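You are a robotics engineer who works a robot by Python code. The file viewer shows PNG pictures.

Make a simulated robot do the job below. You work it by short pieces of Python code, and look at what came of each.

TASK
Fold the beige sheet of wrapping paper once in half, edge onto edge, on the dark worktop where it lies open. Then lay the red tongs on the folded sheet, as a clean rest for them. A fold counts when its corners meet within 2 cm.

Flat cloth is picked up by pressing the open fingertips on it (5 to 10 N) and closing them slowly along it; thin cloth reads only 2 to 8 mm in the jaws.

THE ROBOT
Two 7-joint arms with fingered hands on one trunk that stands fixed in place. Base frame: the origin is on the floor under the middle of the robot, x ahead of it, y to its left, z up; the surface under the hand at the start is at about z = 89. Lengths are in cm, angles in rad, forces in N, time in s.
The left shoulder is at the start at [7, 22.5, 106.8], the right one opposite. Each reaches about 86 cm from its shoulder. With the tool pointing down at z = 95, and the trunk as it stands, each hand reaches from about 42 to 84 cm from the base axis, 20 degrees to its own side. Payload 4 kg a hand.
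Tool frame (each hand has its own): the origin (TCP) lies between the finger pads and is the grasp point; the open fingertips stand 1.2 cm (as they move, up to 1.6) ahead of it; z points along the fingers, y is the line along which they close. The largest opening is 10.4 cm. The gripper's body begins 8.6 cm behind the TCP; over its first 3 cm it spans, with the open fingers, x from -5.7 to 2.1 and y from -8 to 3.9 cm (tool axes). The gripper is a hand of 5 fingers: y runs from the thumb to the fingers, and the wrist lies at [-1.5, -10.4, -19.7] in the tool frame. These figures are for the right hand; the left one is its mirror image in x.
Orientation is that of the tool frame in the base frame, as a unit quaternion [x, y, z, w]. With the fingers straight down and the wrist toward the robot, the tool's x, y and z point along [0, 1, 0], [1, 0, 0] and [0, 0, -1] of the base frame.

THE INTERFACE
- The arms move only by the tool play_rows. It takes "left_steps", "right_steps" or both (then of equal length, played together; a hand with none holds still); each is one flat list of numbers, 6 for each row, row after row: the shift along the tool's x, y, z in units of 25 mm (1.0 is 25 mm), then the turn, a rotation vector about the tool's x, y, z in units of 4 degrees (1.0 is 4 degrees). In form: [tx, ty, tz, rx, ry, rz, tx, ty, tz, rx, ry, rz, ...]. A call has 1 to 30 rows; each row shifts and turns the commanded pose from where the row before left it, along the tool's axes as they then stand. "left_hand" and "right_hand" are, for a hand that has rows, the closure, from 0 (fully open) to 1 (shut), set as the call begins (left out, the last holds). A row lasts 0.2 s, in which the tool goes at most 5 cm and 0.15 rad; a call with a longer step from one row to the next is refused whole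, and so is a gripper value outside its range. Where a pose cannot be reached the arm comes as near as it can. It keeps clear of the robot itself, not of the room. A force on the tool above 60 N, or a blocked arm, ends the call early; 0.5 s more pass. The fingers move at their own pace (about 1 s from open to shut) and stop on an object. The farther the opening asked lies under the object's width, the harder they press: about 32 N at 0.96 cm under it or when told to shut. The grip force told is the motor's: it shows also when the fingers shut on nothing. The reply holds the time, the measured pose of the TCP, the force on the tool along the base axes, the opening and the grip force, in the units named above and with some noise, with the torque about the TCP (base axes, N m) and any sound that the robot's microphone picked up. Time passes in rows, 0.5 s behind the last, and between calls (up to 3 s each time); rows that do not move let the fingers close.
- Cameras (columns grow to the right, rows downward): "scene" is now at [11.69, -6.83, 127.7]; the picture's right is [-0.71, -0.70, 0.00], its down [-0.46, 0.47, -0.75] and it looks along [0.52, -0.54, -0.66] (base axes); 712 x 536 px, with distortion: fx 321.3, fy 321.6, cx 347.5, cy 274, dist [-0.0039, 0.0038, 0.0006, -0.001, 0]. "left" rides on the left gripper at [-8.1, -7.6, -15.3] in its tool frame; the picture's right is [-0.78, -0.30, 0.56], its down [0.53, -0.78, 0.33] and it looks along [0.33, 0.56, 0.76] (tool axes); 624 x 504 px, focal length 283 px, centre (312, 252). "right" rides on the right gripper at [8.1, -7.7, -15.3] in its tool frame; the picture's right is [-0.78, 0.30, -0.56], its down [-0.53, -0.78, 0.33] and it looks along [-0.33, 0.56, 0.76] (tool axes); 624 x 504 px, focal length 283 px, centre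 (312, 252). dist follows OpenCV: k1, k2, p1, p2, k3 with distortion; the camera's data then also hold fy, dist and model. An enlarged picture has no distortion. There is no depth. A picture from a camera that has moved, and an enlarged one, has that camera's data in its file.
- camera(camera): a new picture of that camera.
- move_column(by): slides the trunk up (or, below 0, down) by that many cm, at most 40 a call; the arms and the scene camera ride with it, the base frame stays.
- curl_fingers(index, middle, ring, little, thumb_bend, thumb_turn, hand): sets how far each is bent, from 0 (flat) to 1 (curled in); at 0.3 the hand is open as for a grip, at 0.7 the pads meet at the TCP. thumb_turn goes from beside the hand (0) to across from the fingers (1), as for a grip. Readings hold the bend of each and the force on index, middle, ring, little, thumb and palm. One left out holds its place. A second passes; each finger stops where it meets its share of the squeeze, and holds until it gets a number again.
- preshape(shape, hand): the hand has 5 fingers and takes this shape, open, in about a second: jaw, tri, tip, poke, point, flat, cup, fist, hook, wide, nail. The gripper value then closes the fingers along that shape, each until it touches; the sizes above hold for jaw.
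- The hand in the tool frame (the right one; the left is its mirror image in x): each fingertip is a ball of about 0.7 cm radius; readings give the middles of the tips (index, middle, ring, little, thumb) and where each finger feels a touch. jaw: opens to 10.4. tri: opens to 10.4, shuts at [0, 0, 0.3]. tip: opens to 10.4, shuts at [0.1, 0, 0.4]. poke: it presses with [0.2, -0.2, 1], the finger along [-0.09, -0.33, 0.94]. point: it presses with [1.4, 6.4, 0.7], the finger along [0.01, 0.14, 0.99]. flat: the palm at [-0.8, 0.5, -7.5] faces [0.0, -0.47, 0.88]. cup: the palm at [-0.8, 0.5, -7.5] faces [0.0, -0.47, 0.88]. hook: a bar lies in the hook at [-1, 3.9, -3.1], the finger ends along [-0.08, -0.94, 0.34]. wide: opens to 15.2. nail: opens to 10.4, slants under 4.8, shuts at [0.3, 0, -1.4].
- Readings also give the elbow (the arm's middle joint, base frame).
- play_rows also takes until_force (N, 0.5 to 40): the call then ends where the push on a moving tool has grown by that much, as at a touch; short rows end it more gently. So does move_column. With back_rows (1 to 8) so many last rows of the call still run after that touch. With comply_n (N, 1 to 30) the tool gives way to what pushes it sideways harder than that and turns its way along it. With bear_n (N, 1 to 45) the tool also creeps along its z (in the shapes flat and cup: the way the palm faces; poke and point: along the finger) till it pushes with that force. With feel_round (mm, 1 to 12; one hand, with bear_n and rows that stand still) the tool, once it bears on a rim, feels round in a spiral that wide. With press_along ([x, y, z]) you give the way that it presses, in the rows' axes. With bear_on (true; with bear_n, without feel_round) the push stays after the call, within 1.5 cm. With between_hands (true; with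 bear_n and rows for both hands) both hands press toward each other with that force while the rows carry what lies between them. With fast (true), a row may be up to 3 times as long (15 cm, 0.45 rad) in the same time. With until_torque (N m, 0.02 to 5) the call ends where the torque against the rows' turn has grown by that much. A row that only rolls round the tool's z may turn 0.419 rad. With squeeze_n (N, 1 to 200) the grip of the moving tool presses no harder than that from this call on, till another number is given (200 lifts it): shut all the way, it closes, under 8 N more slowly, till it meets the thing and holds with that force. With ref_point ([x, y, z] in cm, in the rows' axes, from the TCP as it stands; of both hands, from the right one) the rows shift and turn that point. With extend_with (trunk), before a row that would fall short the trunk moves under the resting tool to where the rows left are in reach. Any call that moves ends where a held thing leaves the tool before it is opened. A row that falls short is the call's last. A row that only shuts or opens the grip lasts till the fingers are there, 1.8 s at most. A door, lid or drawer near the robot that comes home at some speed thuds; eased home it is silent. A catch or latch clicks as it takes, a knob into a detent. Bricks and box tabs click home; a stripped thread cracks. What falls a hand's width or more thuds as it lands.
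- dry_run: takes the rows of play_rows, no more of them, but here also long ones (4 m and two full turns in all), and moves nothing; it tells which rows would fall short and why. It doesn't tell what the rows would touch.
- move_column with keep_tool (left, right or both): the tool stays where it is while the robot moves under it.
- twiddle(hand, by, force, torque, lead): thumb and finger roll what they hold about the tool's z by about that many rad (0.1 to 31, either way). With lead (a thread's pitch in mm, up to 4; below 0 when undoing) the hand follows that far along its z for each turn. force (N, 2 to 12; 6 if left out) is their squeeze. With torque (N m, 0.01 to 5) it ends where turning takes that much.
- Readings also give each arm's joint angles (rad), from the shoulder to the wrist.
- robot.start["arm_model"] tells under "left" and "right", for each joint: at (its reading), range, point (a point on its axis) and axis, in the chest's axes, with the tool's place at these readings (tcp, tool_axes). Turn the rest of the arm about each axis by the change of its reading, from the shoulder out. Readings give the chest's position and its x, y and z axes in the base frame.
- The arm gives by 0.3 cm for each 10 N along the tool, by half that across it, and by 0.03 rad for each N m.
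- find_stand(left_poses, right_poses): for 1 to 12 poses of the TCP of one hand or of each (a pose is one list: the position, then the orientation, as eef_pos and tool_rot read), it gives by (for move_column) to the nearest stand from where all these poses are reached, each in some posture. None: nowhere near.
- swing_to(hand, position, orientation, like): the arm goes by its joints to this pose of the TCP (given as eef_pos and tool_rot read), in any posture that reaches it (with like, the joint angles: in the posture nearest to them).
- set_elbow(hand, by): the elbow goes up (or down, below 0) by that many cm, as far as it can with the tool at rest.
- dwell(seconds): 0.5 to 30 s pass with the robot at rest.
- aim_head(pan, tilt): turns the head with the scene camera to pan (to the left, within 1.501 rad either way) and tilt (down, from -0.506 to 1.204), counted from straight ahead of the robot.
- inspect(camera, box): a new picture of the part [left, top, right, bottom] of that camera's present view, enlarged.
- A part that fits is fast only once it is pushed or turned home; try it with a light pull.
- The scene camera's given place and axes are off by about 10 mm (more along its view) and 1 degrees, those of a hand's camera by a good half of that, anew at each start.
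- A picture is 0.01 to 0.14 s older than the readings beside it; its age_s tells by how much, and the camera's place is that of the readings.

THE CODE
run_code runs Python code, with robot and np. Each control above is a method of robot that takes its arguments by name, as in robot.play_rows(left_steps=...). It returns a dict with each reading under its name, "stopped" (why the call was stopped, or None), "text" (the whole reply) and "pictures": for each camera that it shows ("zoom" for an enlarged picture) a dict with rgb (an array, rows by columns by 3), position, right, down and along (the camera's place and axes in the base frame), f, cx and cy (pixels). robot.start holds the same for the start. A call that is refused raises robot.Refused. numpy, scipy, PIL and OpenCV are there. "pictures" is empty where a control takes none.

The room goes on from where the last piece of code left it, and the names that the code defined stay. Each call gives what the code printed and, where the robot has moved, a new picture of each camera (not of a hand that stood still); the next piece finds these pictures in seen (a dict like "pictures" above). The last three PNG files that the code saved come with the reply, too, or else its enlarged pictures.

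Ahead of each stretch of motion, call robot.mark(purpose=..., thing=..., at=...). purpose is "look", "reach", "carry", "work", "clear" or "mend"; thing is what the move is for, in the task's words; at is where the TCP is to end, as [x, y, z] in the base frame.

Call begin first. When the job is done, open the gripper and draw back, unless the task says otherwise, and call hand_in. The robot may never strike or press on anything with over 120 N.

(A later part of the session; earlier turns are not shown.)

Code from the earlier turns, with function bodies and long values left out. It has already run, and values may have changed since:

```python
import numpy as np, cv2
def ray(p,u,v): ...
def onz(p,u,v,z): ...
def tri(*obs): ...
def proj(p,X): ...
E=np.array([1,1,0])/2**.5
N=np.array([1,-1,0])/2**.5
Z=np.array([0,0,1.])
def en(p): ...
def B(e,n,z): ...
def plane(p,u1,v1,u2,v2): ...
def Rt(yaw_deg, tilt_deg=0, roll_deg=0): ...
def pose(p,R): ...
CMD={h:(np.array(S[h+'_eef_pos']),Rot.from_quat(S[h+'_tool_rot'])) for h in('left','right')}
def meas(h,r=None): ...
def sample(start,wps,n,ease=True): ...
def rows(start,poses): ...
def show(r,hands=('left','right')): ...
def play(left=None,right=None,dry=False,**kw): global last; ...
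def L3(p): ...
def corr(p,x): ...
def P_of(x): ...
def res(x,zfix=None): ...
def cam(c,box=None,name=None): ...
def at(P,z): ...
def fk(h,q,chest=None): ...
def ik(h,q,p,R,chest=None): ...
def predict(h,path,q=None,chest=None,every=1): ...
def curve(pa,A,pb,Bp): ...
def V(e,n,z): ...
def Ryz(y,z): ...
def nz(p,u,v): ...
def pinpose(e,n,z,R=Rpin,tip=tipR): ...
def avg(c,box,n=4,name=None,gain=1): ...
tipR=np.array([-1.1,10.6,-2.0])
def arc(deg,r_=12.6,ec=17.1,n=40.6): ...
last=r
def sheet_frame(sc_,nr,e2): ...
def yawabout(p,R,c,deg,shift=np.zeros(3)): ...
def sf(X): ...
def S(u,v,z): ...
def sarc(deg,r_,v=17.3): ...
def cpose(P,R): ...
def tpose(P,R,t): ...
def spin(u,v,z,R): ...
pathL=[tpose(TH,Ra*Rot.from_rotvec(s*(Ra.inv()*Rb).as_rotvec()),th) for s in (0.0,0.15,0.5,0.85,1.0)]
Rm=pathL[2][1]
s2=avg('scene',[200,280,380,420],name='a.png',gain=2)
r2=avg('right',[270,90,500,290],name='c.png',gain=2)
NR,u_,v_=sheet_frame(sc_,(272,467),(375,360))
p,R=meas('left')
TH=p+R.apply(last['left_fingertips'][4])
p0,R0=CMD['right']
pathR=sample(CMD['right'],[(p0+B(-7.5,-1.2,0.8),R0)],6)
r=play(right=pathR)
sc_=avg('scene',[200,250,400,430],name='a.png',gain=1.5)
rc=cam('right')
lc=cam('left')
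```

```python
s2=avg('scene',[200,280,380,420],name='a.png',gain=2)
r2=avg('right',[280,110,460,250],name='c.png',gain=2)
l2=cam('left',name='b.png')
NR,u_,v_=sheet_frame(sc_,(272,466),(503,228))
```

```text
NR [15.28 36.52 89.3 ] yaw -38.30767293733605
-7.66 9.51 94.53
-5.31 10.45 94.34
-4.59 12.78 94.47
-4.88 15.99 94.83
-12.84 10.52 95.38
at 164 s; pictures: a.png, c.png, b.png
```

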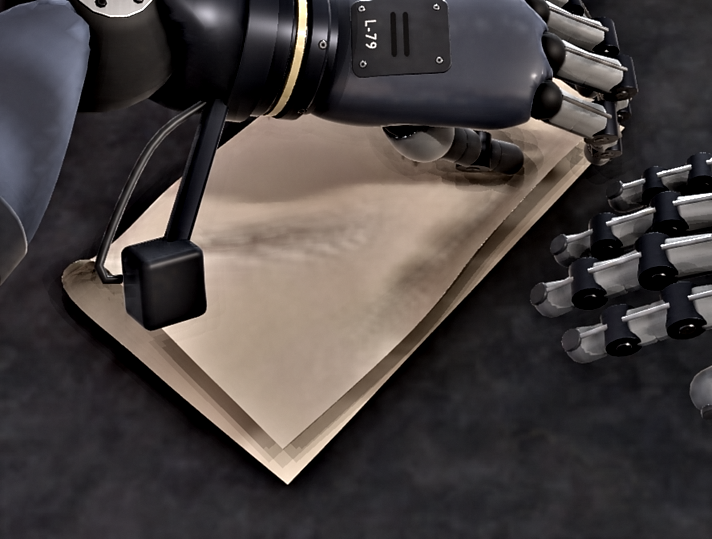

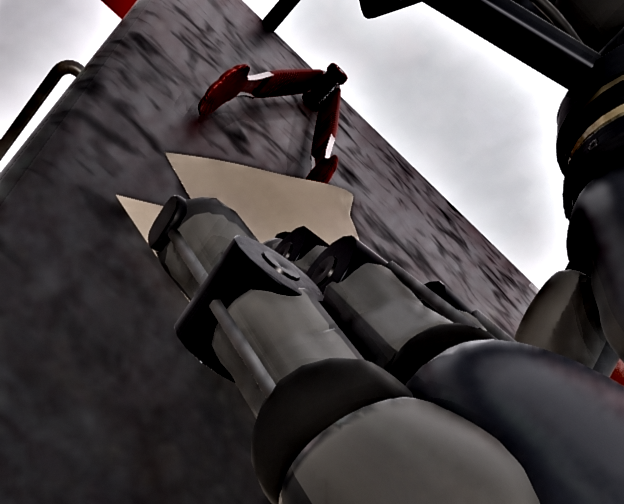

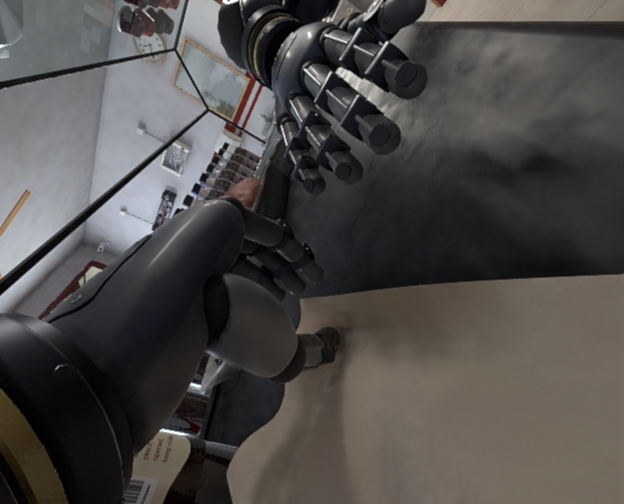

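```python
X,e=tri((s2,287,484),(r2,116,194));print('NR',en(X),sf(X),e)
X,e=tri((s2,282,447),(r2,165,152));print('NL',en(X),sf(X),e)
X,e=tri((s2,95,262),(r2,350,192));print('loop',en(X),sf(X),e)
for px in [(430,296),(500,218),(550,168)]:
    print(px,[sf(onz(s2,*px,z)) for z in (90,91,92)])
for px in [(300,298),(283,410),(228,470),(400,286),(600,275)]:
    print(px,[sf(onz(l2,*px,z)) for z in (89.5,90.5,91.5,92.5)])
p,R=meas('left');TH=p+R.apply(last['left_fingertips'][4]);print('thumb',sf(TH),en(TH))
s3=avg('scene',[300,280,380,345],name='a.png',gain=2)
```

```text
NR [15.28 36.51 89.17] [-0.01 -0.01 -0.13] [0.07, 0.07]
NL [15.18 36.87 91.38] [0.14 0.33 2.08] [0.09, 0.09]
loop [24.27 44.69 92.71] [12.11  0.84  3.41] [0.11, 0.11]
(430, 296) [array([1.03, 9.6 , 0.7 ]), array([0.5 , 9.14, 1.7 ]), array([-0.03,  8.69,  2.7 ])]
(500, 218) [array([ 1.32, 14.75,  0.7 ]), array([ 0.79, 14.19,  1.7 ]), array([ 0.25, 13.63,  2.7 ])]
(550, 168) [array([ 1.33, 18.53,  0.7 ]), array([ 0.79, 17.89,  1.7 ]), array([ 0.26, 17.25,  2.7 ])]
(300, 298) [array([ 0.33, 26.8 ,  0.2 ]), array([ 0.63, 24.21,  1.2 ]), array([ 0.93, 21.63,  2.2 ]), array([ 1.23, 19.04,  3.2 ])]
(283, 410) [array([ 8.86, 22.51,  0.2 ]), array([ 8.29, 20.36,  1.2 ]), array([ 7.72, 18.21,  2.2 ]), array([ 7.15, 16.07,  3.2 ])]
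(228, 470) [array([16.37, 29.45,  0.2 ]), array([15.03, 26.59,  1.2 ]), array([13.69, 23.74,  2.2 ]), array([12.36, 20.88,  3.2 ])]
(400, 286) [array([-0.69, 13.42,  0.2 ]), array([-0.28, 12.2 ,  1.2 ]), array([ 0.12, 10.98,  2.2 ]), array([0.53, 9.77, 3.2 ])]
(600, 275) [array([-0.9,  5.4,  0.2]), array([-0.47,  5.  ,  1.2 ]), array([-0.04,  4.6 ,  2.2 ]), array([0.38, 4.2 , 3.2 ])]
thumb [ 3.01 17.75  0.68] [ 6.64 52.32 89.98]
at 164 s; pictures: a.png
```

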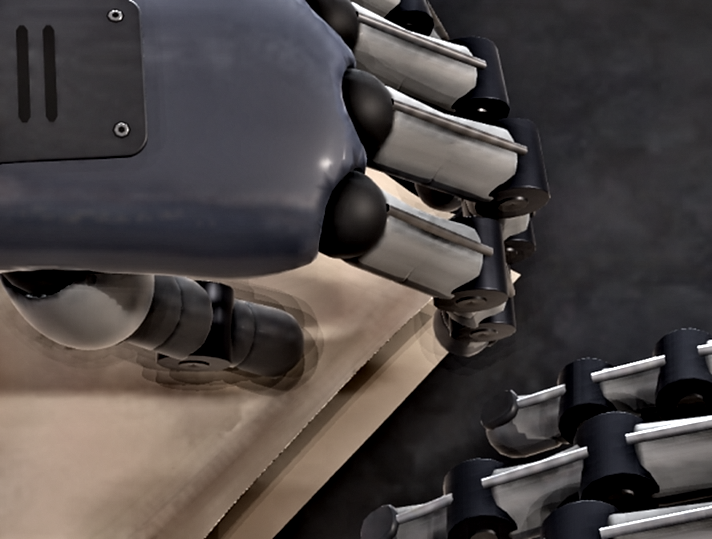

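```python
CMD['right']=meas('right');p0,R0=CMD['right']
print(en(p0+R0.apply(tipR)))
Rc=Rt(96,13)
pc=spin(3.6,3.8,0.9,Rc)
wps=[(pc[0]+B(-4.5,-0.3,3.7),Rt(95,15)),(pc[0]+B(-0.3,0,2.6),Rc),pc]
pathA=sample(CMD['right'],wps,8)
TP=S(3.6,3.8,0.9)
pathB=[pc,pc]
for s in [0.06,0.18,0.34,0.52,0.7,0.85,0.95,1.0]:
    T=yawabout(TP,Rc,TH,32*s)[0];R=Rt(96+12*s,13+3*s);pathB.append((T-R.apply(tipR),R))
print(en(T))
print(robot.dry_run(right_steps=rows(CMD['right'],pathA+pathB))['text']);predict('right',pathA+pathB,every=3)
for p,R in pathA: print(sf(p+R.apply(tipR)),end=' ')
```

```text
[ 4.59 41.49 94.43]
[ 8.76 38.52 90.2 ]
every row is in reach
right fingertips at the last pose, as now bent (base frame): [[30.8, -20.8, 90.2], [33.3, -20.9, 90.0], [34.8, -22.8, 90.2], [35.7, -25.9, 90.8], [26.3, -23.4, 91.3]]
0 elbow [-38.1   20.26  95.73] wrist [-19.94  43.9  104.44] q [-0.85  0.56  0.95  2.41  1.8  -1.28 -0.92] err 0.000
3 elbow [-37.85  27.81  96.72] wrist [-13.17  44.24 105.97] q [-0.74  0.77  0.75  2.47  1.61 -1.16 -0.64] err 0.000
6 elbow [-36.53  32.74  97.42] wrist [ -8.61  44.7  103.89] q [-0.61  0.91  0.47  2.42  1.44 -1.03 -0.52] err 0.000
9 elbow [-36.52  32.37  97.14] wrist [ -8.56  44.7  102.73] q [-0.61  0.9   0.44  2.41  1.42 -1.01 -0.54] err 0.000
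12 elbow [-37.56  30.17  97.38] wrist [-10.67  44.93 102.29] q [-0.7   0.85  0.54  2.4   1.55 -1.05 -0.72] err 0.000
15 elbow [-38.55  27.48  97.68] wrist [-14.01  46.11 101.63] q [-0.79  0.79  0.66  2.34  1.73 -1.16 -0.98] err 0.000
17 elbow [-38.71  26.94  97.75] wrist [-15.    46.66 101.43] q [-0.81  0.78  0.69  2.32  1.78 -1.2  -1.05] err 0.000
[-4.5   9.9   5.23] [-3.17  8.9   5.25] [-1.54  7.66  5.11] [0.25 6.32 4.89] [2.34 4.76 4.25] [3.39 3.97 3.43] [3.56 3.83 2.06] [3.6 3.8 0.9]
at 164 s; pictures: scene
```

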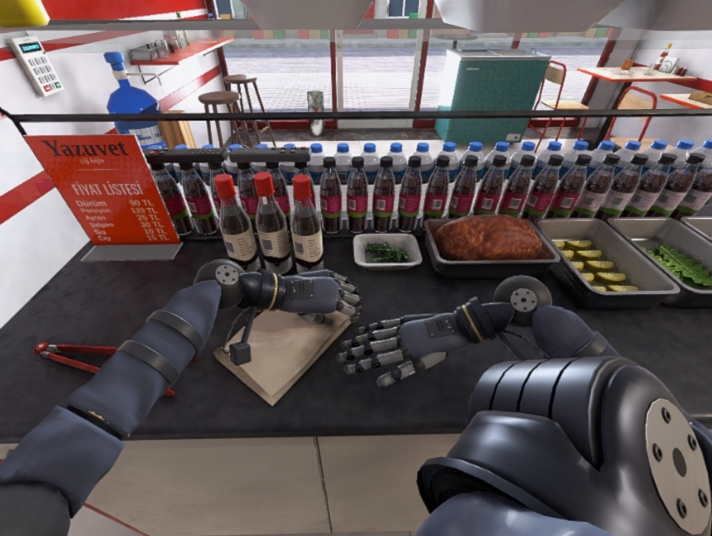

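```python
robot.mark(purpose='reach',thing='beige sheet of wrapping paper',at=[float(x) for x in pathA[-1][0]])
last=robot.set_elbow(hand='right',by=4);show(last,['right'])
CMD['right']=meas('right')
pathA=sample(CMD['right'],wps,8)
predict('right',pathA+pathB,every=3)
```

```text
t 164.2 stopped None
right enz [-4.79 41.08 88.97] y [ 0.94 -0.07  0.34] z [ 0.34 -0.03 -0.94] F [-0.42  0.   -0.1 ] M [-0.01, 0.03, 0.01] w 0.0 gf 0.0
   ff [0.1, 0.0, 0.0, 0.0, 0.0, 0.0] tips [[1.23, 9.65, -2.43], [-1.05, 10.62, -1.9], [-3.25, 9.69, -2.39], [-5.42, 7.57, -3.55], [4.0, 5.71, -4.74]] elbow [-39.75  19.53  98.36] q [-0.969, 0.583, 0.974, 2.391, 1.88, -1.187, -1.005]
0 elbow [-39.92  20.85  98.66] wrist [-19.96  43.94 104.45] q [-0.96  0.62  0.96  2.41  1.85 -1.17 -0.95] err 0.000
3 elbow [-39.57  28.9  100.19] wrist [-13.19  44.24 105.96] q [-0.86  0.86  0.79  2.47  1.65 -1.02 -0.65] err 0.000
6 elbow [-38.03  34.91 101.97] wrist [ -8.61  44.7  103.9 ] q [-0.75  1.06  0.51  2.42  1.48 -0.86 -0.49] err 0.000
9 elbow [-38.    34.83 101.82] wrist [ -8.56  44.7  102.73] q [-0.75  1.05  0.47  2.41  1.46 -0.83 -0.51] err 0.000
12 elbow [-39.01  32.25 101.43] wrist [-10.67  44.93 102.29] q [-0.83  0.98  0.57  2.4   1.6  -0.89 -0.72] err 0.000
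15 elbow [-39.93  29.01 101.  ] wrist [-14.01  46.11 101.63] q [-0.91  0.89  0.69  2.34  1.79 -1.03 -1.  ] err 0.000
17 elbow [-40.07  28.33 100.91] wrist [-15.    46.66 101.43] q [-0.92  0.87  0.71  2.32  1.84 -1.08 -1.08] err 0.000
at 164 s; pictures: scene
```

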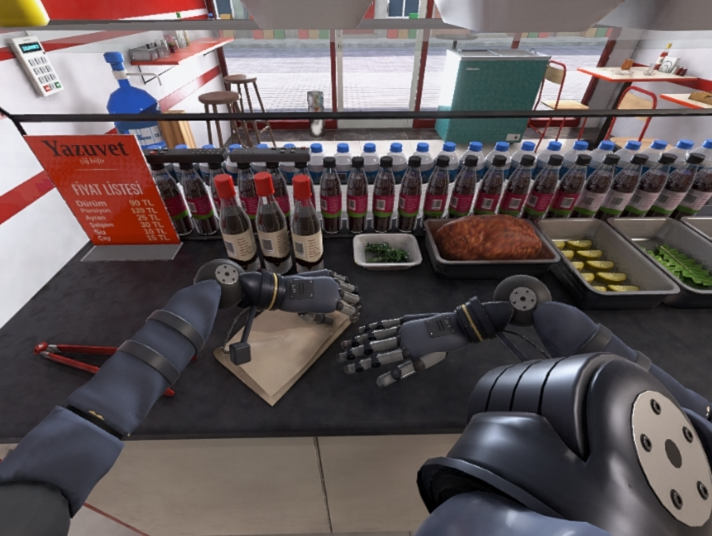

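```python
r=play(right=pathA);show(r,['left'])
sc_=avg('scene',[200,250,400,430],name='a.png',gain=1.5)
p,R=meas('right');print([sf(p+R.apply(t)) for t in last['right_fingertips']])
```

```text
t 166.3 stopped None
right enz [ 5.74 41.38 85.64] y [ 0.97 -0.09  0.23] z [ 0.23 -0.02 -0.97] F [-0.42  0.28 -0.1 ] M [0.06, -0.02, -0.03] w 0.0 gf 0.1
   ff [0.0, 0.0, 0.1, 0.1, 0.0, 0.1] tips [[1.23, 9.65, -2.43], [-1.11, 10.64, -2.02], [-3.3, 9.79, -2.45], [-5.42, 7.57, -3.55], [4.02, 5.66, -4.78]] elbow [-36.24  31.7   96.34] q [-0.6, 0.869, 0.429, 2.416, 1.401, -1.025, -0.543]
t 166.3 stopped None
left enz [ 4.72 52.13 91.21] y [-0.92 -0.05  0.38] z [-0.38  0.34 -0.86] F [0.28 0.85 7.2 ] M [0.08, -0.14, -0.01] w 3.19 gf 0.1
   ff [0.1, 0.0, 0.0, 0.1, 6.0, 0.0] tips [[-0.57, 2.35, 0.48], [1.09, 2.24, 0.33], [2.85, 2.25, -0.02], [4.17, 2.53, -1.32], [-0.01, -2.42, 0.35]] elbow [ 32.41  18.23 103.54] q [1.192, -0.328, -1.314, 0.922, 2.007, -1.021, -1.539]
[array([1.04, 2.72, 0.92]), array([3.42, 3.67, 0.75]), array([4.27, 5.89, 0.98]), array([4.  , 9.09, 1.54]), array([-4.09,  3.77,  2.29])]
at 166 s; pictures: scene, right, a.png
```

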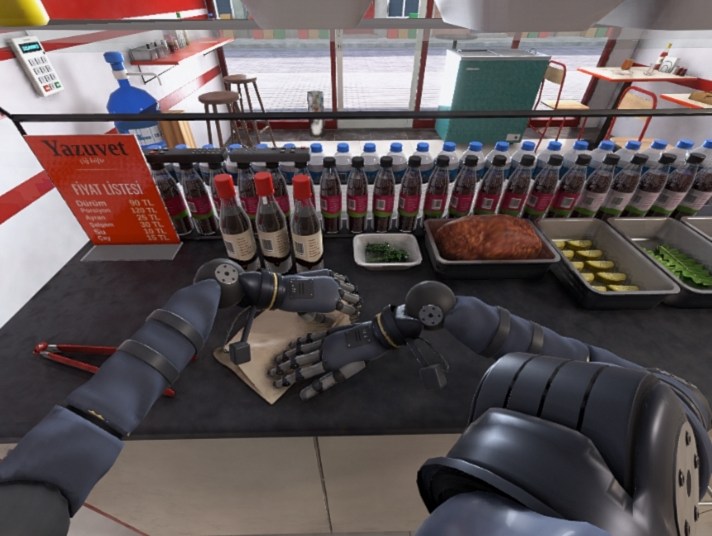

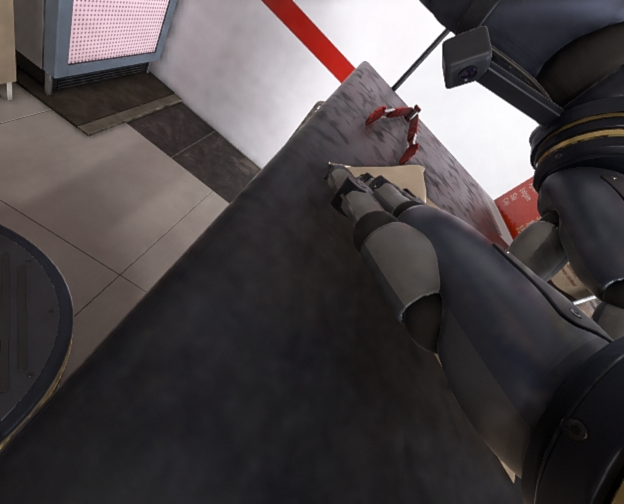

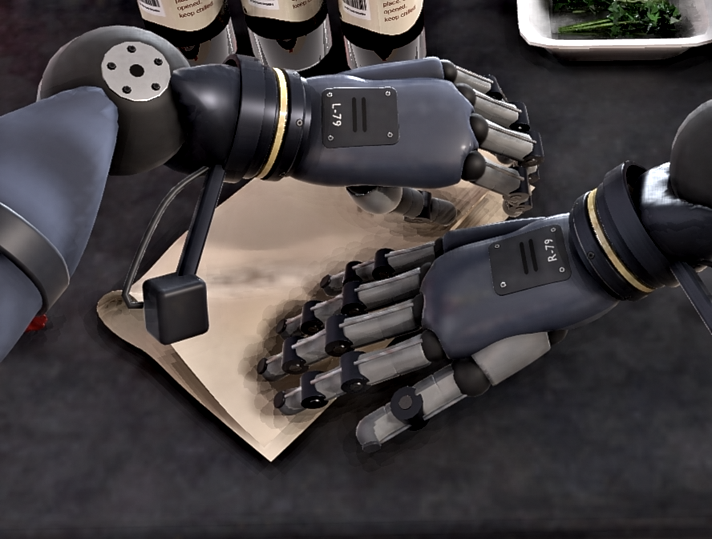

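```python
CMD['right']=pathA[-1]
pathB=[pc,pc]
for s in [0.06,0.18,0.34,0.52,0.7,0.85,0.95,1.0]:
    T=yawabout(TP,Rc,TH,30*s)[0];R=Rt(96+12*s,13+3*s);pathB.append((T-R.apply(tipR),R))
robot.mark(purpose='mend',thing='beige sheet of wrapping paper',at=[float(x) for x in pathB[-1][0]])
r=play(right=pathB,bear_n=3,bear_on=True,press_along=[float(x) for x in Rc.inv().apply(-Z)]);show(r,['left'])
sc_=avg('scene',[200,250,400,430],name='a.png',gain=1.5)
lc=cam('left',name='b.png');rc=cam('right')
```

```text
t 168.8 stopped None
right enz [-0.13 40.28 84.75] y [ 0.91 -0.3   0.29] z [ 0.27 -0.08 -0.96] F [-0.14  1.27  2.2 ] M [0.21, -0.15, -0.07] w 0.0 gf 0.1
   ff [0.0, 0.0, 0.0, 0.1, 0.0, 0.0] tips [[1.09, 9.68, -2.43], [-1.13, 10.7, -2.06], [-3.3, 9.79, -2.45], [-5.42, 7.57, -3.55], [4.05, 5.72, -4.72]] elbow [-38.45  27.01  97.21] q [-0.785, 0.763, 0.651, 2.318, 1.752, -1.185, -1.049]
t 168.8 stopped None
left enz [ 4.7  52.12 91.16] y [-0.92 -0.06  0.38] z [-0.38  0.34 -0.86] F [-0.21  0.92  6.7 ] M [0.07, -0.13, -0.03] w 3.4 gf 0.1
   ff [0.0, 0.1, 0.0, 0.1, 5.5, 0.0] tips [[-0.57, 2.35, 0.48], [1.09, 2.24, 0.33], [2.85, 2.25, -0.02], [4.17, 2.53, -1.32], [-0.01, -2.42, 0.35]] elbow [ 32.05  18.08 103.62] q [1.19, -0.328, -1.314, 0.923, 2.005, -1.021, -1.539]
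at 169 s; pictures: scene, right, a.png, b.png
```

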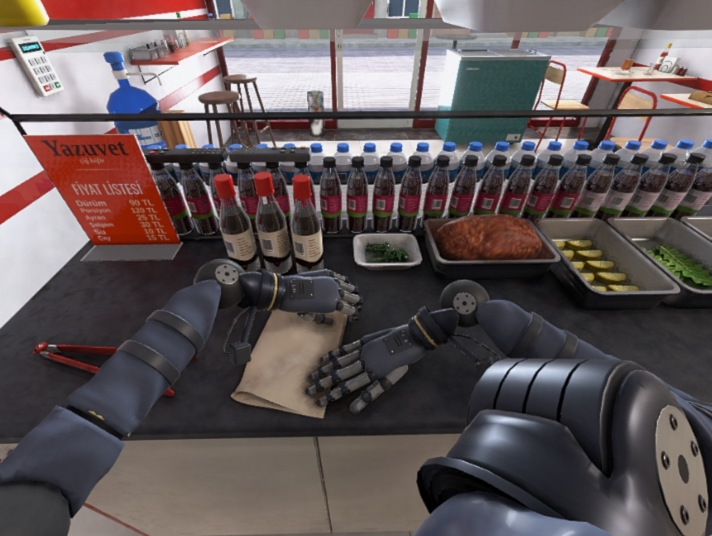

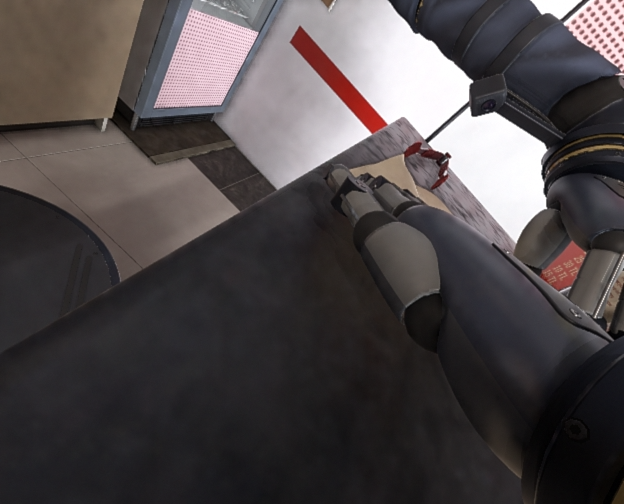

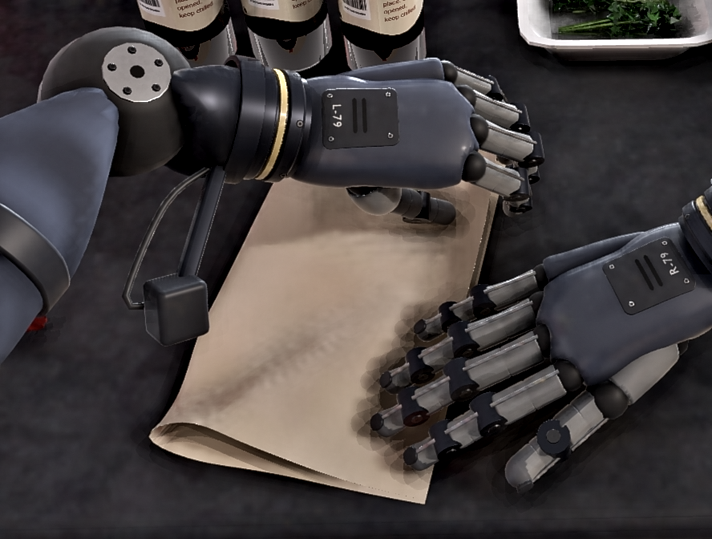

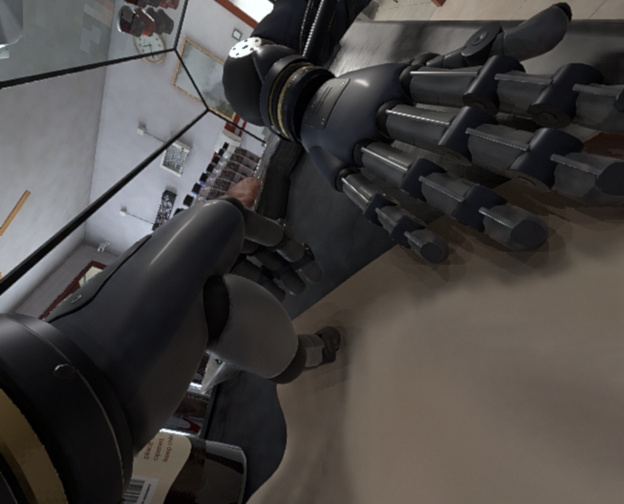

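```python
NR,u_,v_=sheet_frame(sc_,(425,503),(490,243))
print('fold near end',sf(onz(sc_,150,437,90.5)),'fold mid',sf(onz(sc_,247,235,91)),sf(onz(sc_,185,375,91)))
ys=np.degrees(np.arctan2(v_@E,v_@N))
tipL=np.array([1.07,10.6,-2.0])
def lpin(u,v,z,R): return (S(u,v,z)-R.apply(tipL),R)
Rf=Rt(ys,27)
CMD['left']=meas('left');pL,RL=CMD['left']
hov=lpin(14,9,12.5,Rf)
wps=[(pL+3*Z,RL),(pL+B(5,-3,7),Rt(-70,22,14)),hov]
pathL=sample(CMD['left'],wps,13)
print(en(hov[0]))
full=pathL+sample(hov,[lpin(14,9,0.9,Rf),lpin(14,23,0.9,Rf)],10)
print(robot.dry_run(left_steps=rows(CMD['left'],full))['text']);predict('left',full,every=3)
for p,R in full[::2]: print(en(p),en(p+R.apply([-8.1,-7.6,-15.3])))
```

```text
NR [ 7.37 34.5  89.3 ] yaw -11.733041048057963
0.74 1.96 89.84
2.78 3.35 89.8
3.0 5.73 89.92
1.92 8.77 90.36
-4.6 1.59 90.88
fold near end [14.41  0.15  1.2 ] fold mid [14.28 13.05  1.7 ] [13.93  3.52  1.7 ]
[19.93 37.58 95.21]
every row is in reach
left fingertips at the last pose, as now bent (base frame): [[49.0, -26.3, 84.0], [50.4, -25.4, 84.0], [51.7, -24.3, 84.3], [52.7, -23.2, 85.6], [47.1, -22.5, 81.9]]
0 elbow [ 32.52  18.25 104.37] wrist [ 21.87  47.37 106.24] q [ 1.22 -0.33 -1.3   0.93  2.01 -1.03 -1.51] err 0.000
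3 elbow [ 38.15  16.27 107.25] wrist [ 23.53  43.33 111.55] q [ 1.33 -0.16 -1.35  1.24  1.93 -0.86 -1.09] err 0.000
6 elbow [ 46.13  10.27 112.27] wrist [ 25.86  33.8  111.84] q [ 1.51  0.14 -1.58  1.7   1.49 -0.49 -0.15] err 0.000
9 elbow [ 49.21   4.57 107.35] wrist [ 26.01  25.02 110.15] q [ 1.34  0.33 -1.49  2.05  0.71 -0.74  0.7 ] err 0.000
12 elbow [ 49.28   1.25 102.65] wrist [ 25.12  20.   108.04] q [ 1.17  0.41 -1.44  2.22  0.42 -0.99  0.95] err 0.000
15 elbow [47.64 -1.29 97.55] wrist [25.12 20.   99.6 ] q [ 0.99  0.43 -1.53  2.13  0.18 -0.85  0.96] err 0.000
18 elbow [46.24 -0.49 95.94] wrist [24.72 21.9  96.44] q [ 0.94  0.38 -1.54  2.01  0.12 -0.78  0.96] err 0.000
21 elbow [42.24  7.54 97.29] wrist [22.7  31.66 96.44] q [ 1.02  0.12 -1.54  1.65  0.23 -0.69  0.92] err 0.000
22 elbow [41.17  9.1  97.75] wrist [22.27 33.71 96.44] q [ 1.04  0.06 -1.54  1.56  0.25 -0.66  0.91] err 0.000
[ 4.7  52.12 92.71] [ 16.8   39.73 100.28]
[ 5.65 51.67 96.05] [ 16.89  38.69 103.95]
[ 9.75 49.08 98.16] [ 16.9   34.13 107.27]
[12.96 45.82 98.07] [ 16.55  29.91 107.62]
[16.05 42.47 97.49] [ 15.89  26.35 107.35]
[18.51 39.49 96.32] [ 15.22  23.83 106.39]
[19.93 37.58 95.21] [ 14.79  22.5  105.39]
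[19.93 37.58 90.16] [ 14.79  22.5  100.35]
[19.93 37.58 84.19] [14.79 22.5  94.37]
[19.54 39.48 83.61] [14.4  24.4  93.79]
[18.16 46.13 83.61] [13.01 31.05 93.79]
[17.08 51.29 83.61] [11.94 36.21 93.79]
at 169 s; pictures: scene
```

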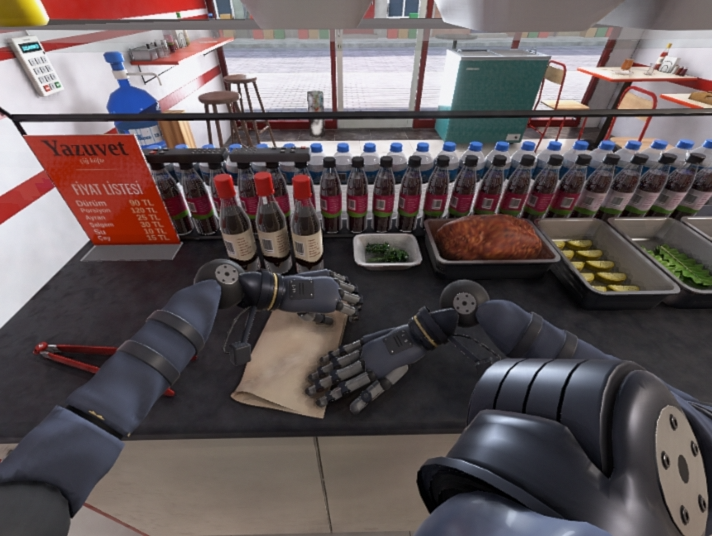

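```python
CMD['right']=meas('right')
robot.mark(purpose='work',thing='beige sheet of wrapping paper',at=[float(x) for x in CMD['right'][0]])
r=play(right=[CMD['right']]*3,bear_n=11,bear_on=True,press_along=[float(x) for x in CMD['right'][1].inv().apply(-Z)])
Rf=Rt(-16,27);hov=lpin(13.8,9,12.5,Rf)
pathL=sample(CMD['left'],[(pL+3*Z,RL),(pL+B(5,-3,7),Rt(-70,22,14)),hov],13)
if not r['stopped']:
    robot.mark(purpose='reach',thing='beige sheet of wrapping paper',at=[float(x) for x in hov[0]])
    r=play(left=pathL)
if not r['stopped']:
    last=robot.preshape(shape='flat',hand='left');show(last)
sc_=avg('scene',[200,250,400,430],name='a.png',gain=1.5)
lc=cam('left');rc=cam('right')
```

```text
t 169.9 stopped None
right enz [-0.14 40.22 84.42] y [ 0.91 -0.29  0.3 ] z [ 0.28 -0.08 -0.95] F [1.13 1.13 6.6 ] M [0.5, -0.3, -0.11] w 0.0 gf 0.1
   ff [0.0, 0.1, 0.0, 0.0, 0.0, 0.0] tips [[1.19, 9.76, -2.49], [-1.03, 10.81, -2.25], [-3.19, 9.94, -2.51], [-5.42, 7.57, -3.55], [4.05, 5.72, -4.72]] elbow [-38.4   26.64  96.91] q [-0.785, 0.75, 0.644, 2.309, 1.758, -1.182, -1.068]
Traceback (most recent call last):
  File "code120", line 8, in <module>
    r=play(left=pathL)
  File "code5", line 35, in play
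    r=robot.play_rows(**args,**kw);last=r
Refused: row 5 steps farther than a row can; nothing moved
at 170 s; pictures: scene
```

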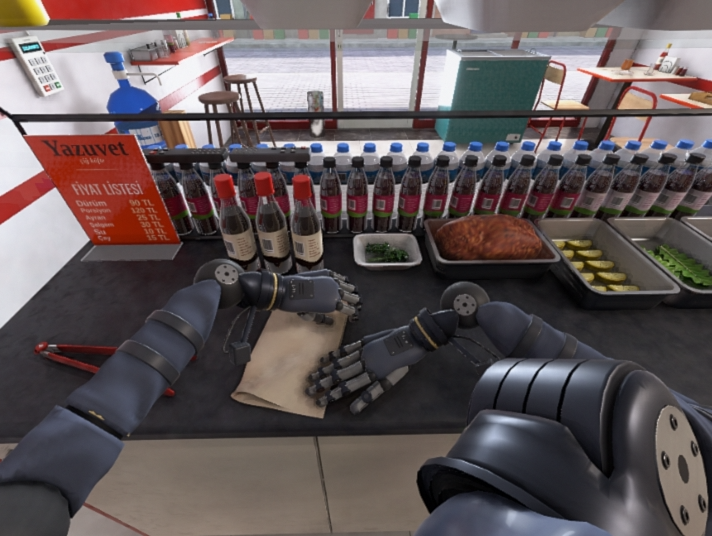

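```python
def maxstep(start,path):
    a=np.array(rows(start,path)).reshape(-1,6)
    return np.linalg.norm(a[:,:3],axis=1).max()*2.5,np.linalg.norm(a[:,3:],axis=1).max()*np.radians(4)
pathL=sample(CMD['left'],[(pL+3*Z,RL),(pL+B(5,-3,7),Rt(-70,22,14)),hov],16)
print(maxstep(CMD['left'],pathL))
r=play(left=pathL)
if not r['stopped']:
    last=robot.preshape(shape='flat',hand='left');show(last)
sc_=avg('scene',[200,250,400,430],name='a.png',gain=1.5)
lc=cam('left');rc=cam('right')
```

```text
(np.float64(2.1980795422196864), np.float64(0.1340874104021818))
t 174.4 stopped None
left enz [20.32 37.49 94.76] y [-0.24  0.86  0.46] z [-0.13  0.44 -0.89] F [-0.21  0.07  0.7 ] M [0.02, 0.02, 0.02] w 3.18 gf 0.1
   ff [0.0, 0.0, 0.0, 0.1, 0.0, 0.1] tips [[-0.57, 2.35, 0.48], [1.09, 2.24, 0.33], [2.85, 2.25, -0.02], [4.17, 2.53, -1.32], [0.0, -2.3, 0.27]] elbow [ 50.5    0.59 105.27] q [1.264, 0.457, -1.517, 2.201, 0.468, -0.841, 0.962]
t 175.4 stopped None
left enz [20.3  37.48 94.78] y [-0.24  0.86  0.46] z [-0.13  0.44 -0.89] F [-0.14 -0.57 -0.8 ] M [0.01, 0.02, 0.0] w 9.58 gf 0.1
   ff [0.1, 0.0, 0.1, 0.0, 0.0, 0.1] tips [[-1.11, 9.12, -1.93], [1.1, 9.81, -1.33], [3.22, 9.02, -1.62], [5.4, 7.0, -3.1], [-4.61, 5.3, -4.62]] elbow [ 50.5    0.59 105.27] q [1.264, 0.459, -1.517, 2.201, 0.468, -0.841, 0.962]
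right enz [-0.04 40.26 84.53] y [ 0.9  -0.29  0.31] z [ 0.3  -0.09 -0.95] F [ 1.34  0.64 10.2 ] M [0.8, -0.47, -0.02] w 9.6 gf 0.0
   ff [0.0, 0.1, 0.1, 0.0, 0.0, 0.1] tips [[1.21, 9.58, -2.48], [-1.13, 10.56, -1.92], [-3.29, 9.83, -2.33], [-5.42, 7.57, -3.55], [4.05, 5.72, -4.72]] elbow [-38.25  26.32  96.35] q [-0.782, 0.744, 0.648, 2.304, 1.777, -1.183, -1.086]
at 175 s; pictures: scene, right, left, a.png
```

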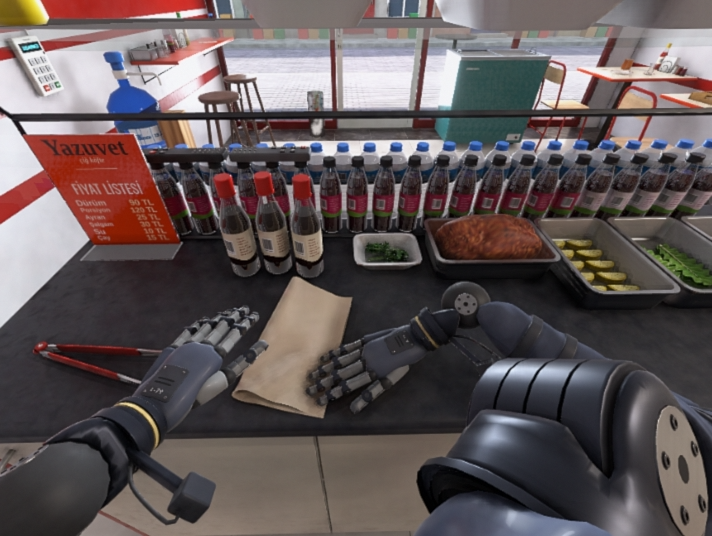

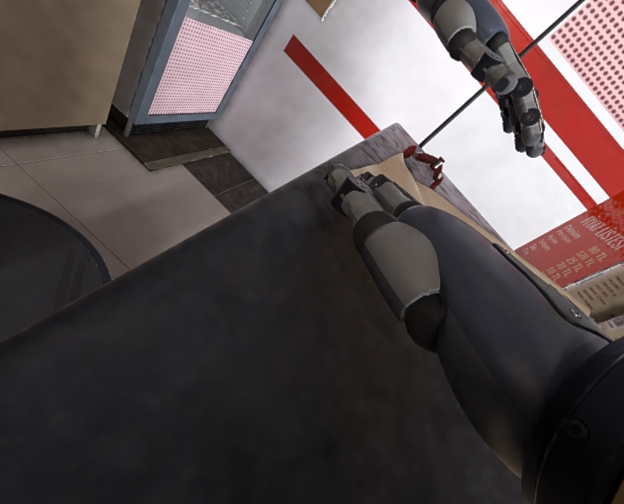

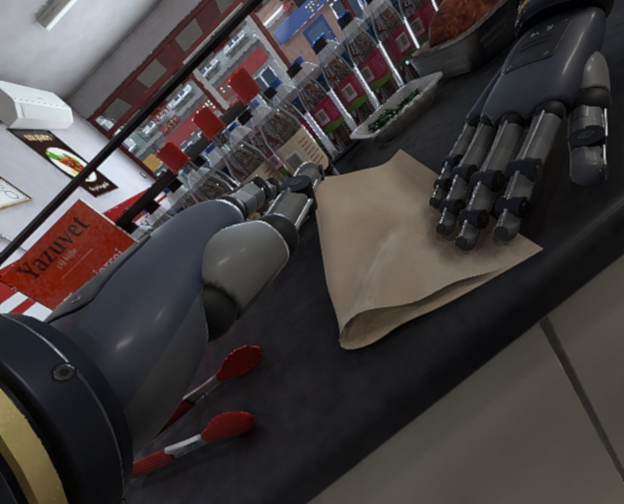

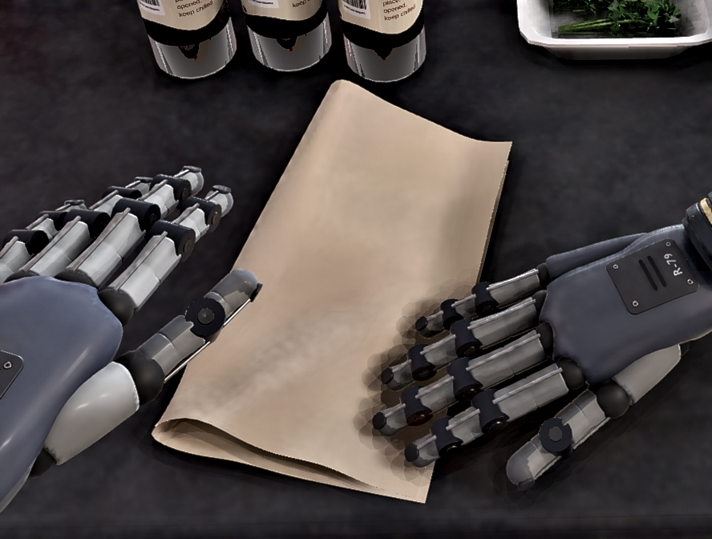

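```python
NR,u_,v_=sheet_frame(sc_,(426,502),(489,243))
X,e=tri((sc_,512,142),(lc,401,150));print('FL',sf(X),e)
X,e=tri((sc_,340,80),(lc,320,178));print('far loop',sf(X),e)
X,e=tri((sc_,153,433),(lc,340,343));print('near fold',sf(X),e)
X,e=tri((sc_,185,418),(lc,360,314));print('near loop top',sf(X),e)
s3=avg('scene',[310,270,380,330],name='a.png',gain=2)
l3=avg('left',[290,120,560,360],name='b.png',gain=2)
```

```text
NR [ 7.32 34.48 89.3 ] yaw -11.388973976627325
0.56 1.97 89.89
2.67 3.47 89.69
3.01 5.75 89.87
1.84 8.84 90.33
-4.64 1.61 90.77
FL [-0.19 23.5   1.81] [0.0, 0.0]
far loop [10.42 22.53  6.23] [0.44, 0.44]
near fold [14.   -0.02  2.16] [0.09, 0.09]
near loop top [11.9   0.44  3.19] [0.27, 0.27]
at 175 s; pictures: a.png, b.png
```

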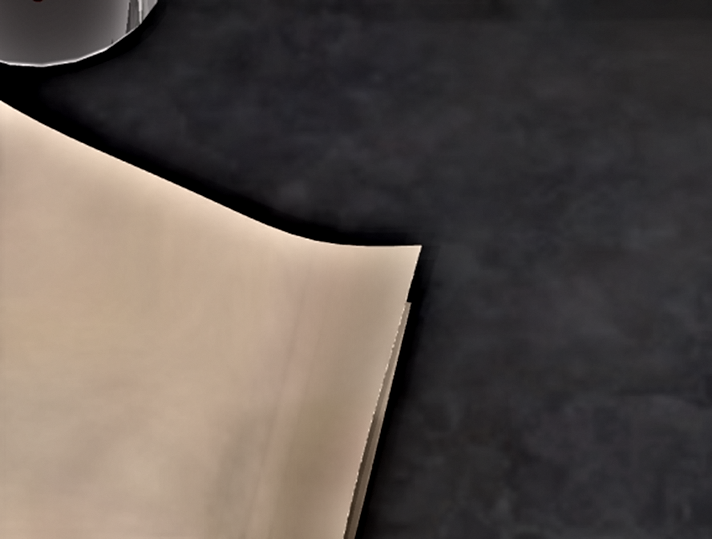

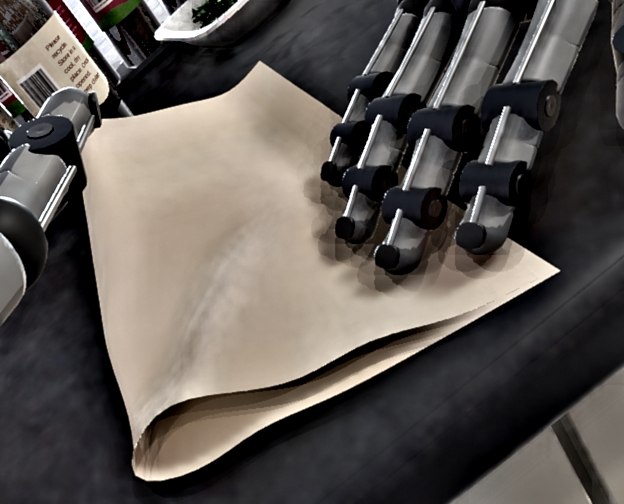

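```python
CMD['left']=meas('left')
d1=lpin(14.0,9,0.8,Rf)
path=sample(CMD['left'],[d1],7)
robot.mark(purpose='work',thing='beige sheet of wrapping paper',at=[float(x) for x in d1[0]])
r=play(left=path)
def press(h,n=3,f=15,**kw):
    R=CMD[h][1]
    return play(**{h:[CMD[h]]*n},bear_n=f,press_along=[float(x) for x in R.inv().apply(-Z)],**kw)
if not r['stopped']: r=press('left',3,15)
p,R=meas('left');print([sf(p+R.apply(t)) for t in last['left_fingertips']])
sc_=avg('scene',[200,250,400,430],name='a.png',gain=1.5)
lc=cam('left');rc=cam('right')
```

```text
t 177.3 stopped None
left enz [20.7  37.43 83.7 ] y [-0.25  0.86  0.45] z [-0.12  0.44 -0.89] F [ 1.06 -0.92  1.2 ] M [-0.15, 0.01, 0.04] w 0.0 gf 0.0
   ff [0.1, 0.1, 0.0, 0.0, 0.0, 0.1] tips [[-1.25, 9.69, -2.53], [1.07, 10.7, -2.02], [3.32, 9.81, -2.42], [5.36, 7.58, -3.66], [-3.96, 5.63, -4.74]] elbow [48.41 -2.26 98.04] q [1.007, 0.473, -1.606, 2.046, 0.175, -0.66, 0.946]
t 178.9 stopped None
left enz [20.56 37.36 83.07] y [-0.25  0.85  0.46] z [-0.14  0.44 -0.89] F [ 1.41 -0.85  8.  ] M [-0.37, 0.17, 0.01] w 0.0 gf 0.0
   ff [0.0, 0.0, 0.2, 0.0, 2.0, 0.0] tips [[-1.06, 9.69, -2.49], [0.98, 10.72, -2.43], [3.32, 9.81, -2.42], [5.36, 7.58, -3.66], [-4.06, 5.74, -4.87]] elbow [48.28 -2.4  97.71] q [0.984, 0.475, -1.602, 2.033, 0.154, -0.639, 0.946]
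[array([11.89,  7.54,  0.46]), array([13.85,  8.66,  0.87]), array([16.24,  8.06,  0.43]), array([18.5 ,  5.7 ,  0.48]), array([9.3 , 2.7 , 0.76])]
at 179 s; pictures: scene, left, a.png
```

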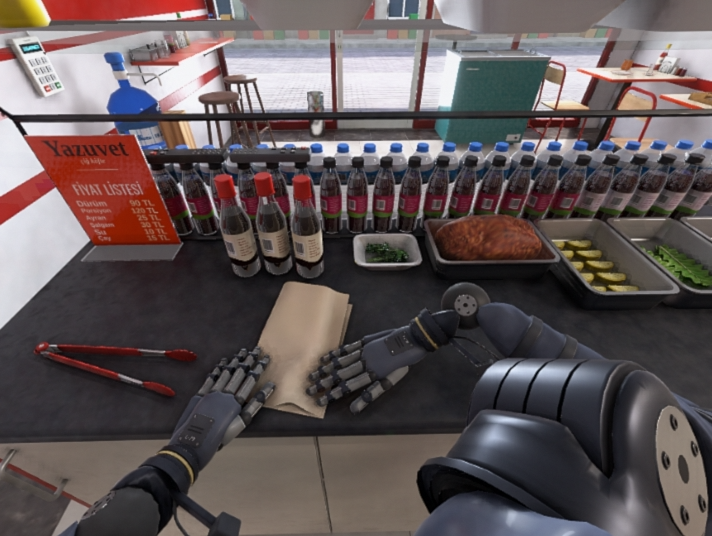

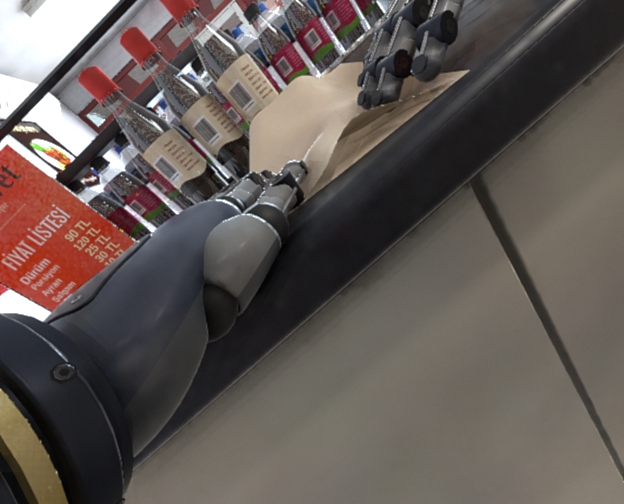

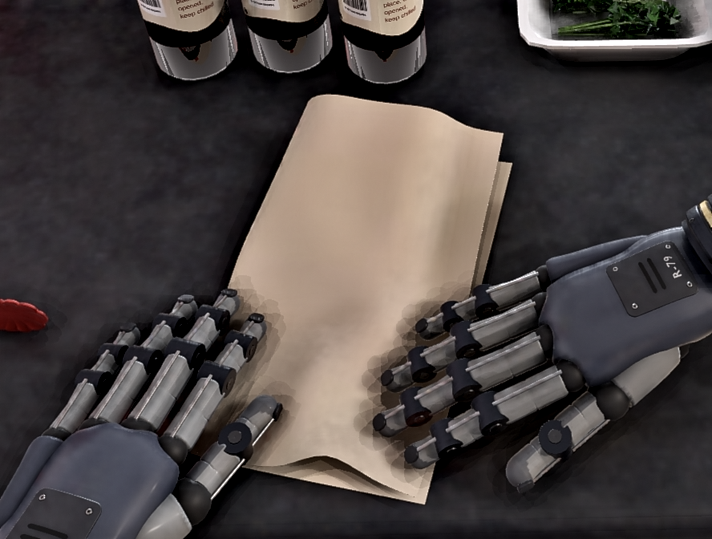

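```python
NR,u_,v_=sheet_frame(sc_,(426,503),(512,163))
print('FR',sf(onz(sc_,512,163,89.3)))
for px in [(230,288),(265,200),(305,105)]: print(px,[sf(onz(sc_,*px,z)) for z in (89.8,91,92.5)])
print('FL',[sf(onz(sc_,503,133,z)) for z in (90,91,92,93)])
s3=avg('scene',[220,340,340,430],name='a.png',gain=2)
l3=avg('left',[220,40,480,240],name='b.png',gain=2)
```

```text
NR [ 7.34 34.46 89.3 ] yaw -11.92699766626777
0.55 1.93 89.93
2.72 3.32 89.73
3.02 5.7 89.9
1.88 8.8 90.36
-4.66 1.62 90.82
FR [-0.   23.45 -0.  ]
(230, 288) [array([14.45,  9.96,  0.5 ]), array([13.88,  9.18,  1.7 ]), array([13.16,  8.2 ,  3.2 ])]
(265, 200) [array([14.96, 16.82,  0.5 ]), array([14.37, 15.87,  1.7 ]), array([13.64, 14.68,  3.2 ])]
(305, 105) [array([15.46, 25.8 ,  0.5 ]), array([14.86, 24.62,  1.7 ]), array([14.11, 23.14,  3.2 ])]
FL [array([ 1.  , 25.46,  0.7 ]), array([ 0.81, 24.48,  1.7 ]), array([ 0.62, 23.49,  2.7 ]), array([ 0.43, 22.51,  3.7 ])]
at 179 s; pictures: a.png, b.png
```

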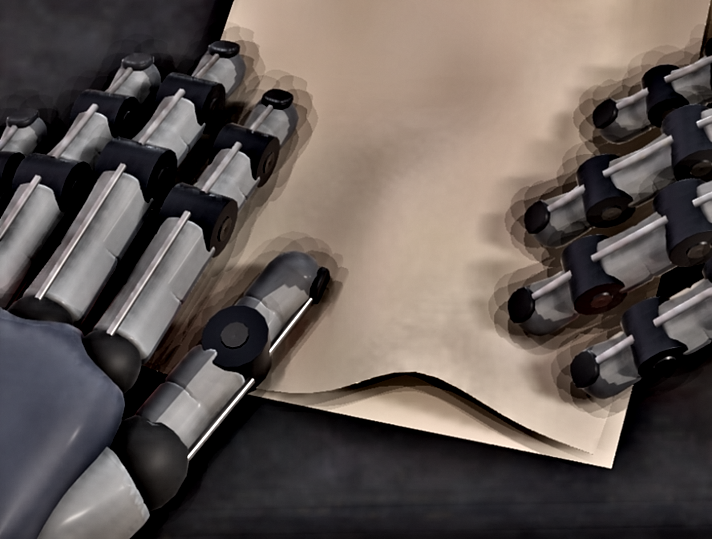

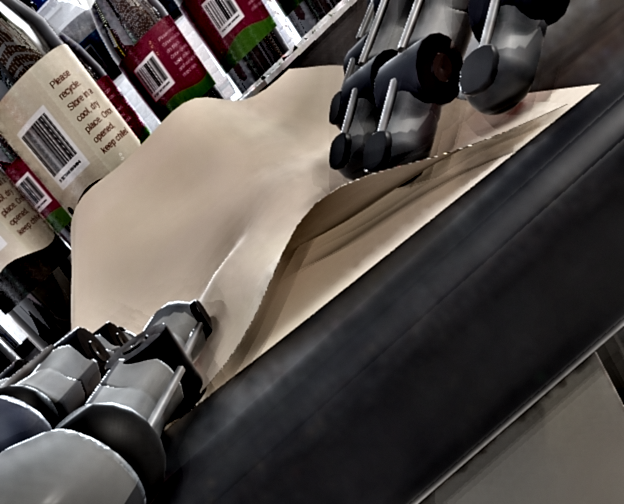

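```python
CMD['left']=meas('left');pL,RL=CMD['left']
Rf2=Rt(-20,27)
d2=lpin(14.1,16.5,0.6,Rf2)
wps=[(pL+1.2*Z+0.5*u_,RL),lpin(13.8,11,4.2,Rt(-17,27)),lpin(12.9,16.3,3.9,Rf2),d2]
path=sample(CMD['left'],wps,9)
print(maxstep(CMD['left'],path),en(d2[0]+d2[1].apply([-8.1,-7.6,-15.3])))
robot.mark(purpose='work',thing='beige sheet of wrapping paper',at=[float(x) for x in d2[0]])
r=play(left=path)
if not r['stopped']: r=press('left',4,16)
p,R=meas('left');print([sf(p+R.apply(t)) for t in last['left_fingertips']])
sc_=avg('scene',[200,250,400,430],name='a.png',gain=1.5)
lc=cam('left');rc=cam('right')
```

```text
(np.float64(2.5141713653632576), np.float64(0.026001611443612307)) [16.72 29.47 93.49]
t 181.6 stopped None
left enz [19.52 45.39 83.01] y [-0.3   0.84  0.45] z [-0.14  0.42 -0.89] F [-4.17 -0.92 10.  ] M [0.0, 0.01, 0.14] w 0.0 gf 0.1
   ff [0.0, 0.0, 0.2, 0.0, 0.0, 0.1] tips [[-1.1, 9.73, -2.66], [0.96, 10.72, -2.11], [3.32, 9.81, -2.42], [5.36, 7.58, -3.66], [-4.2, 5.57, -4.78]] elbow [ 46.18   4.73 100.18] q [1.114, 0.269, -1.639, 1.744, 0.347, -0.517, 0.86]
t 183.0 stopped None
left enz [19.46 45.4  83.02] y [-0.3   0.84  0.45] z [-0.15  0.43 -0.89] F [-3.82 -1.7  16.4 ] M [-0.09, 0.03, 0.22] w 9.63 gf 0.0
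   ff [0.1, 0.0, 0.0, 0.0, 0.0, 0.0] tips [[-1.22, 9.63, -2.52], [1.17, 10.56, -2.0], [3.32, 9.81, -2.42], [5.36, 7.58, -3.66], [-4.05, 5.66, -4.73]] elbow [46.08  4.53 99.92] q [1.103, 0.271, -1.634, 1.742, 0.339, -0.508, 0.86]
[array([11.88, 15.39,  0.34]), array([14.11, 16.77,  0.31]), array([16.35, 16.21,  0.34]), array([18.72, 13.97,  0.44]), array([ 9.7, 10.5,  0.5])]
at 183 s; pictures: scene, left, a.png
```

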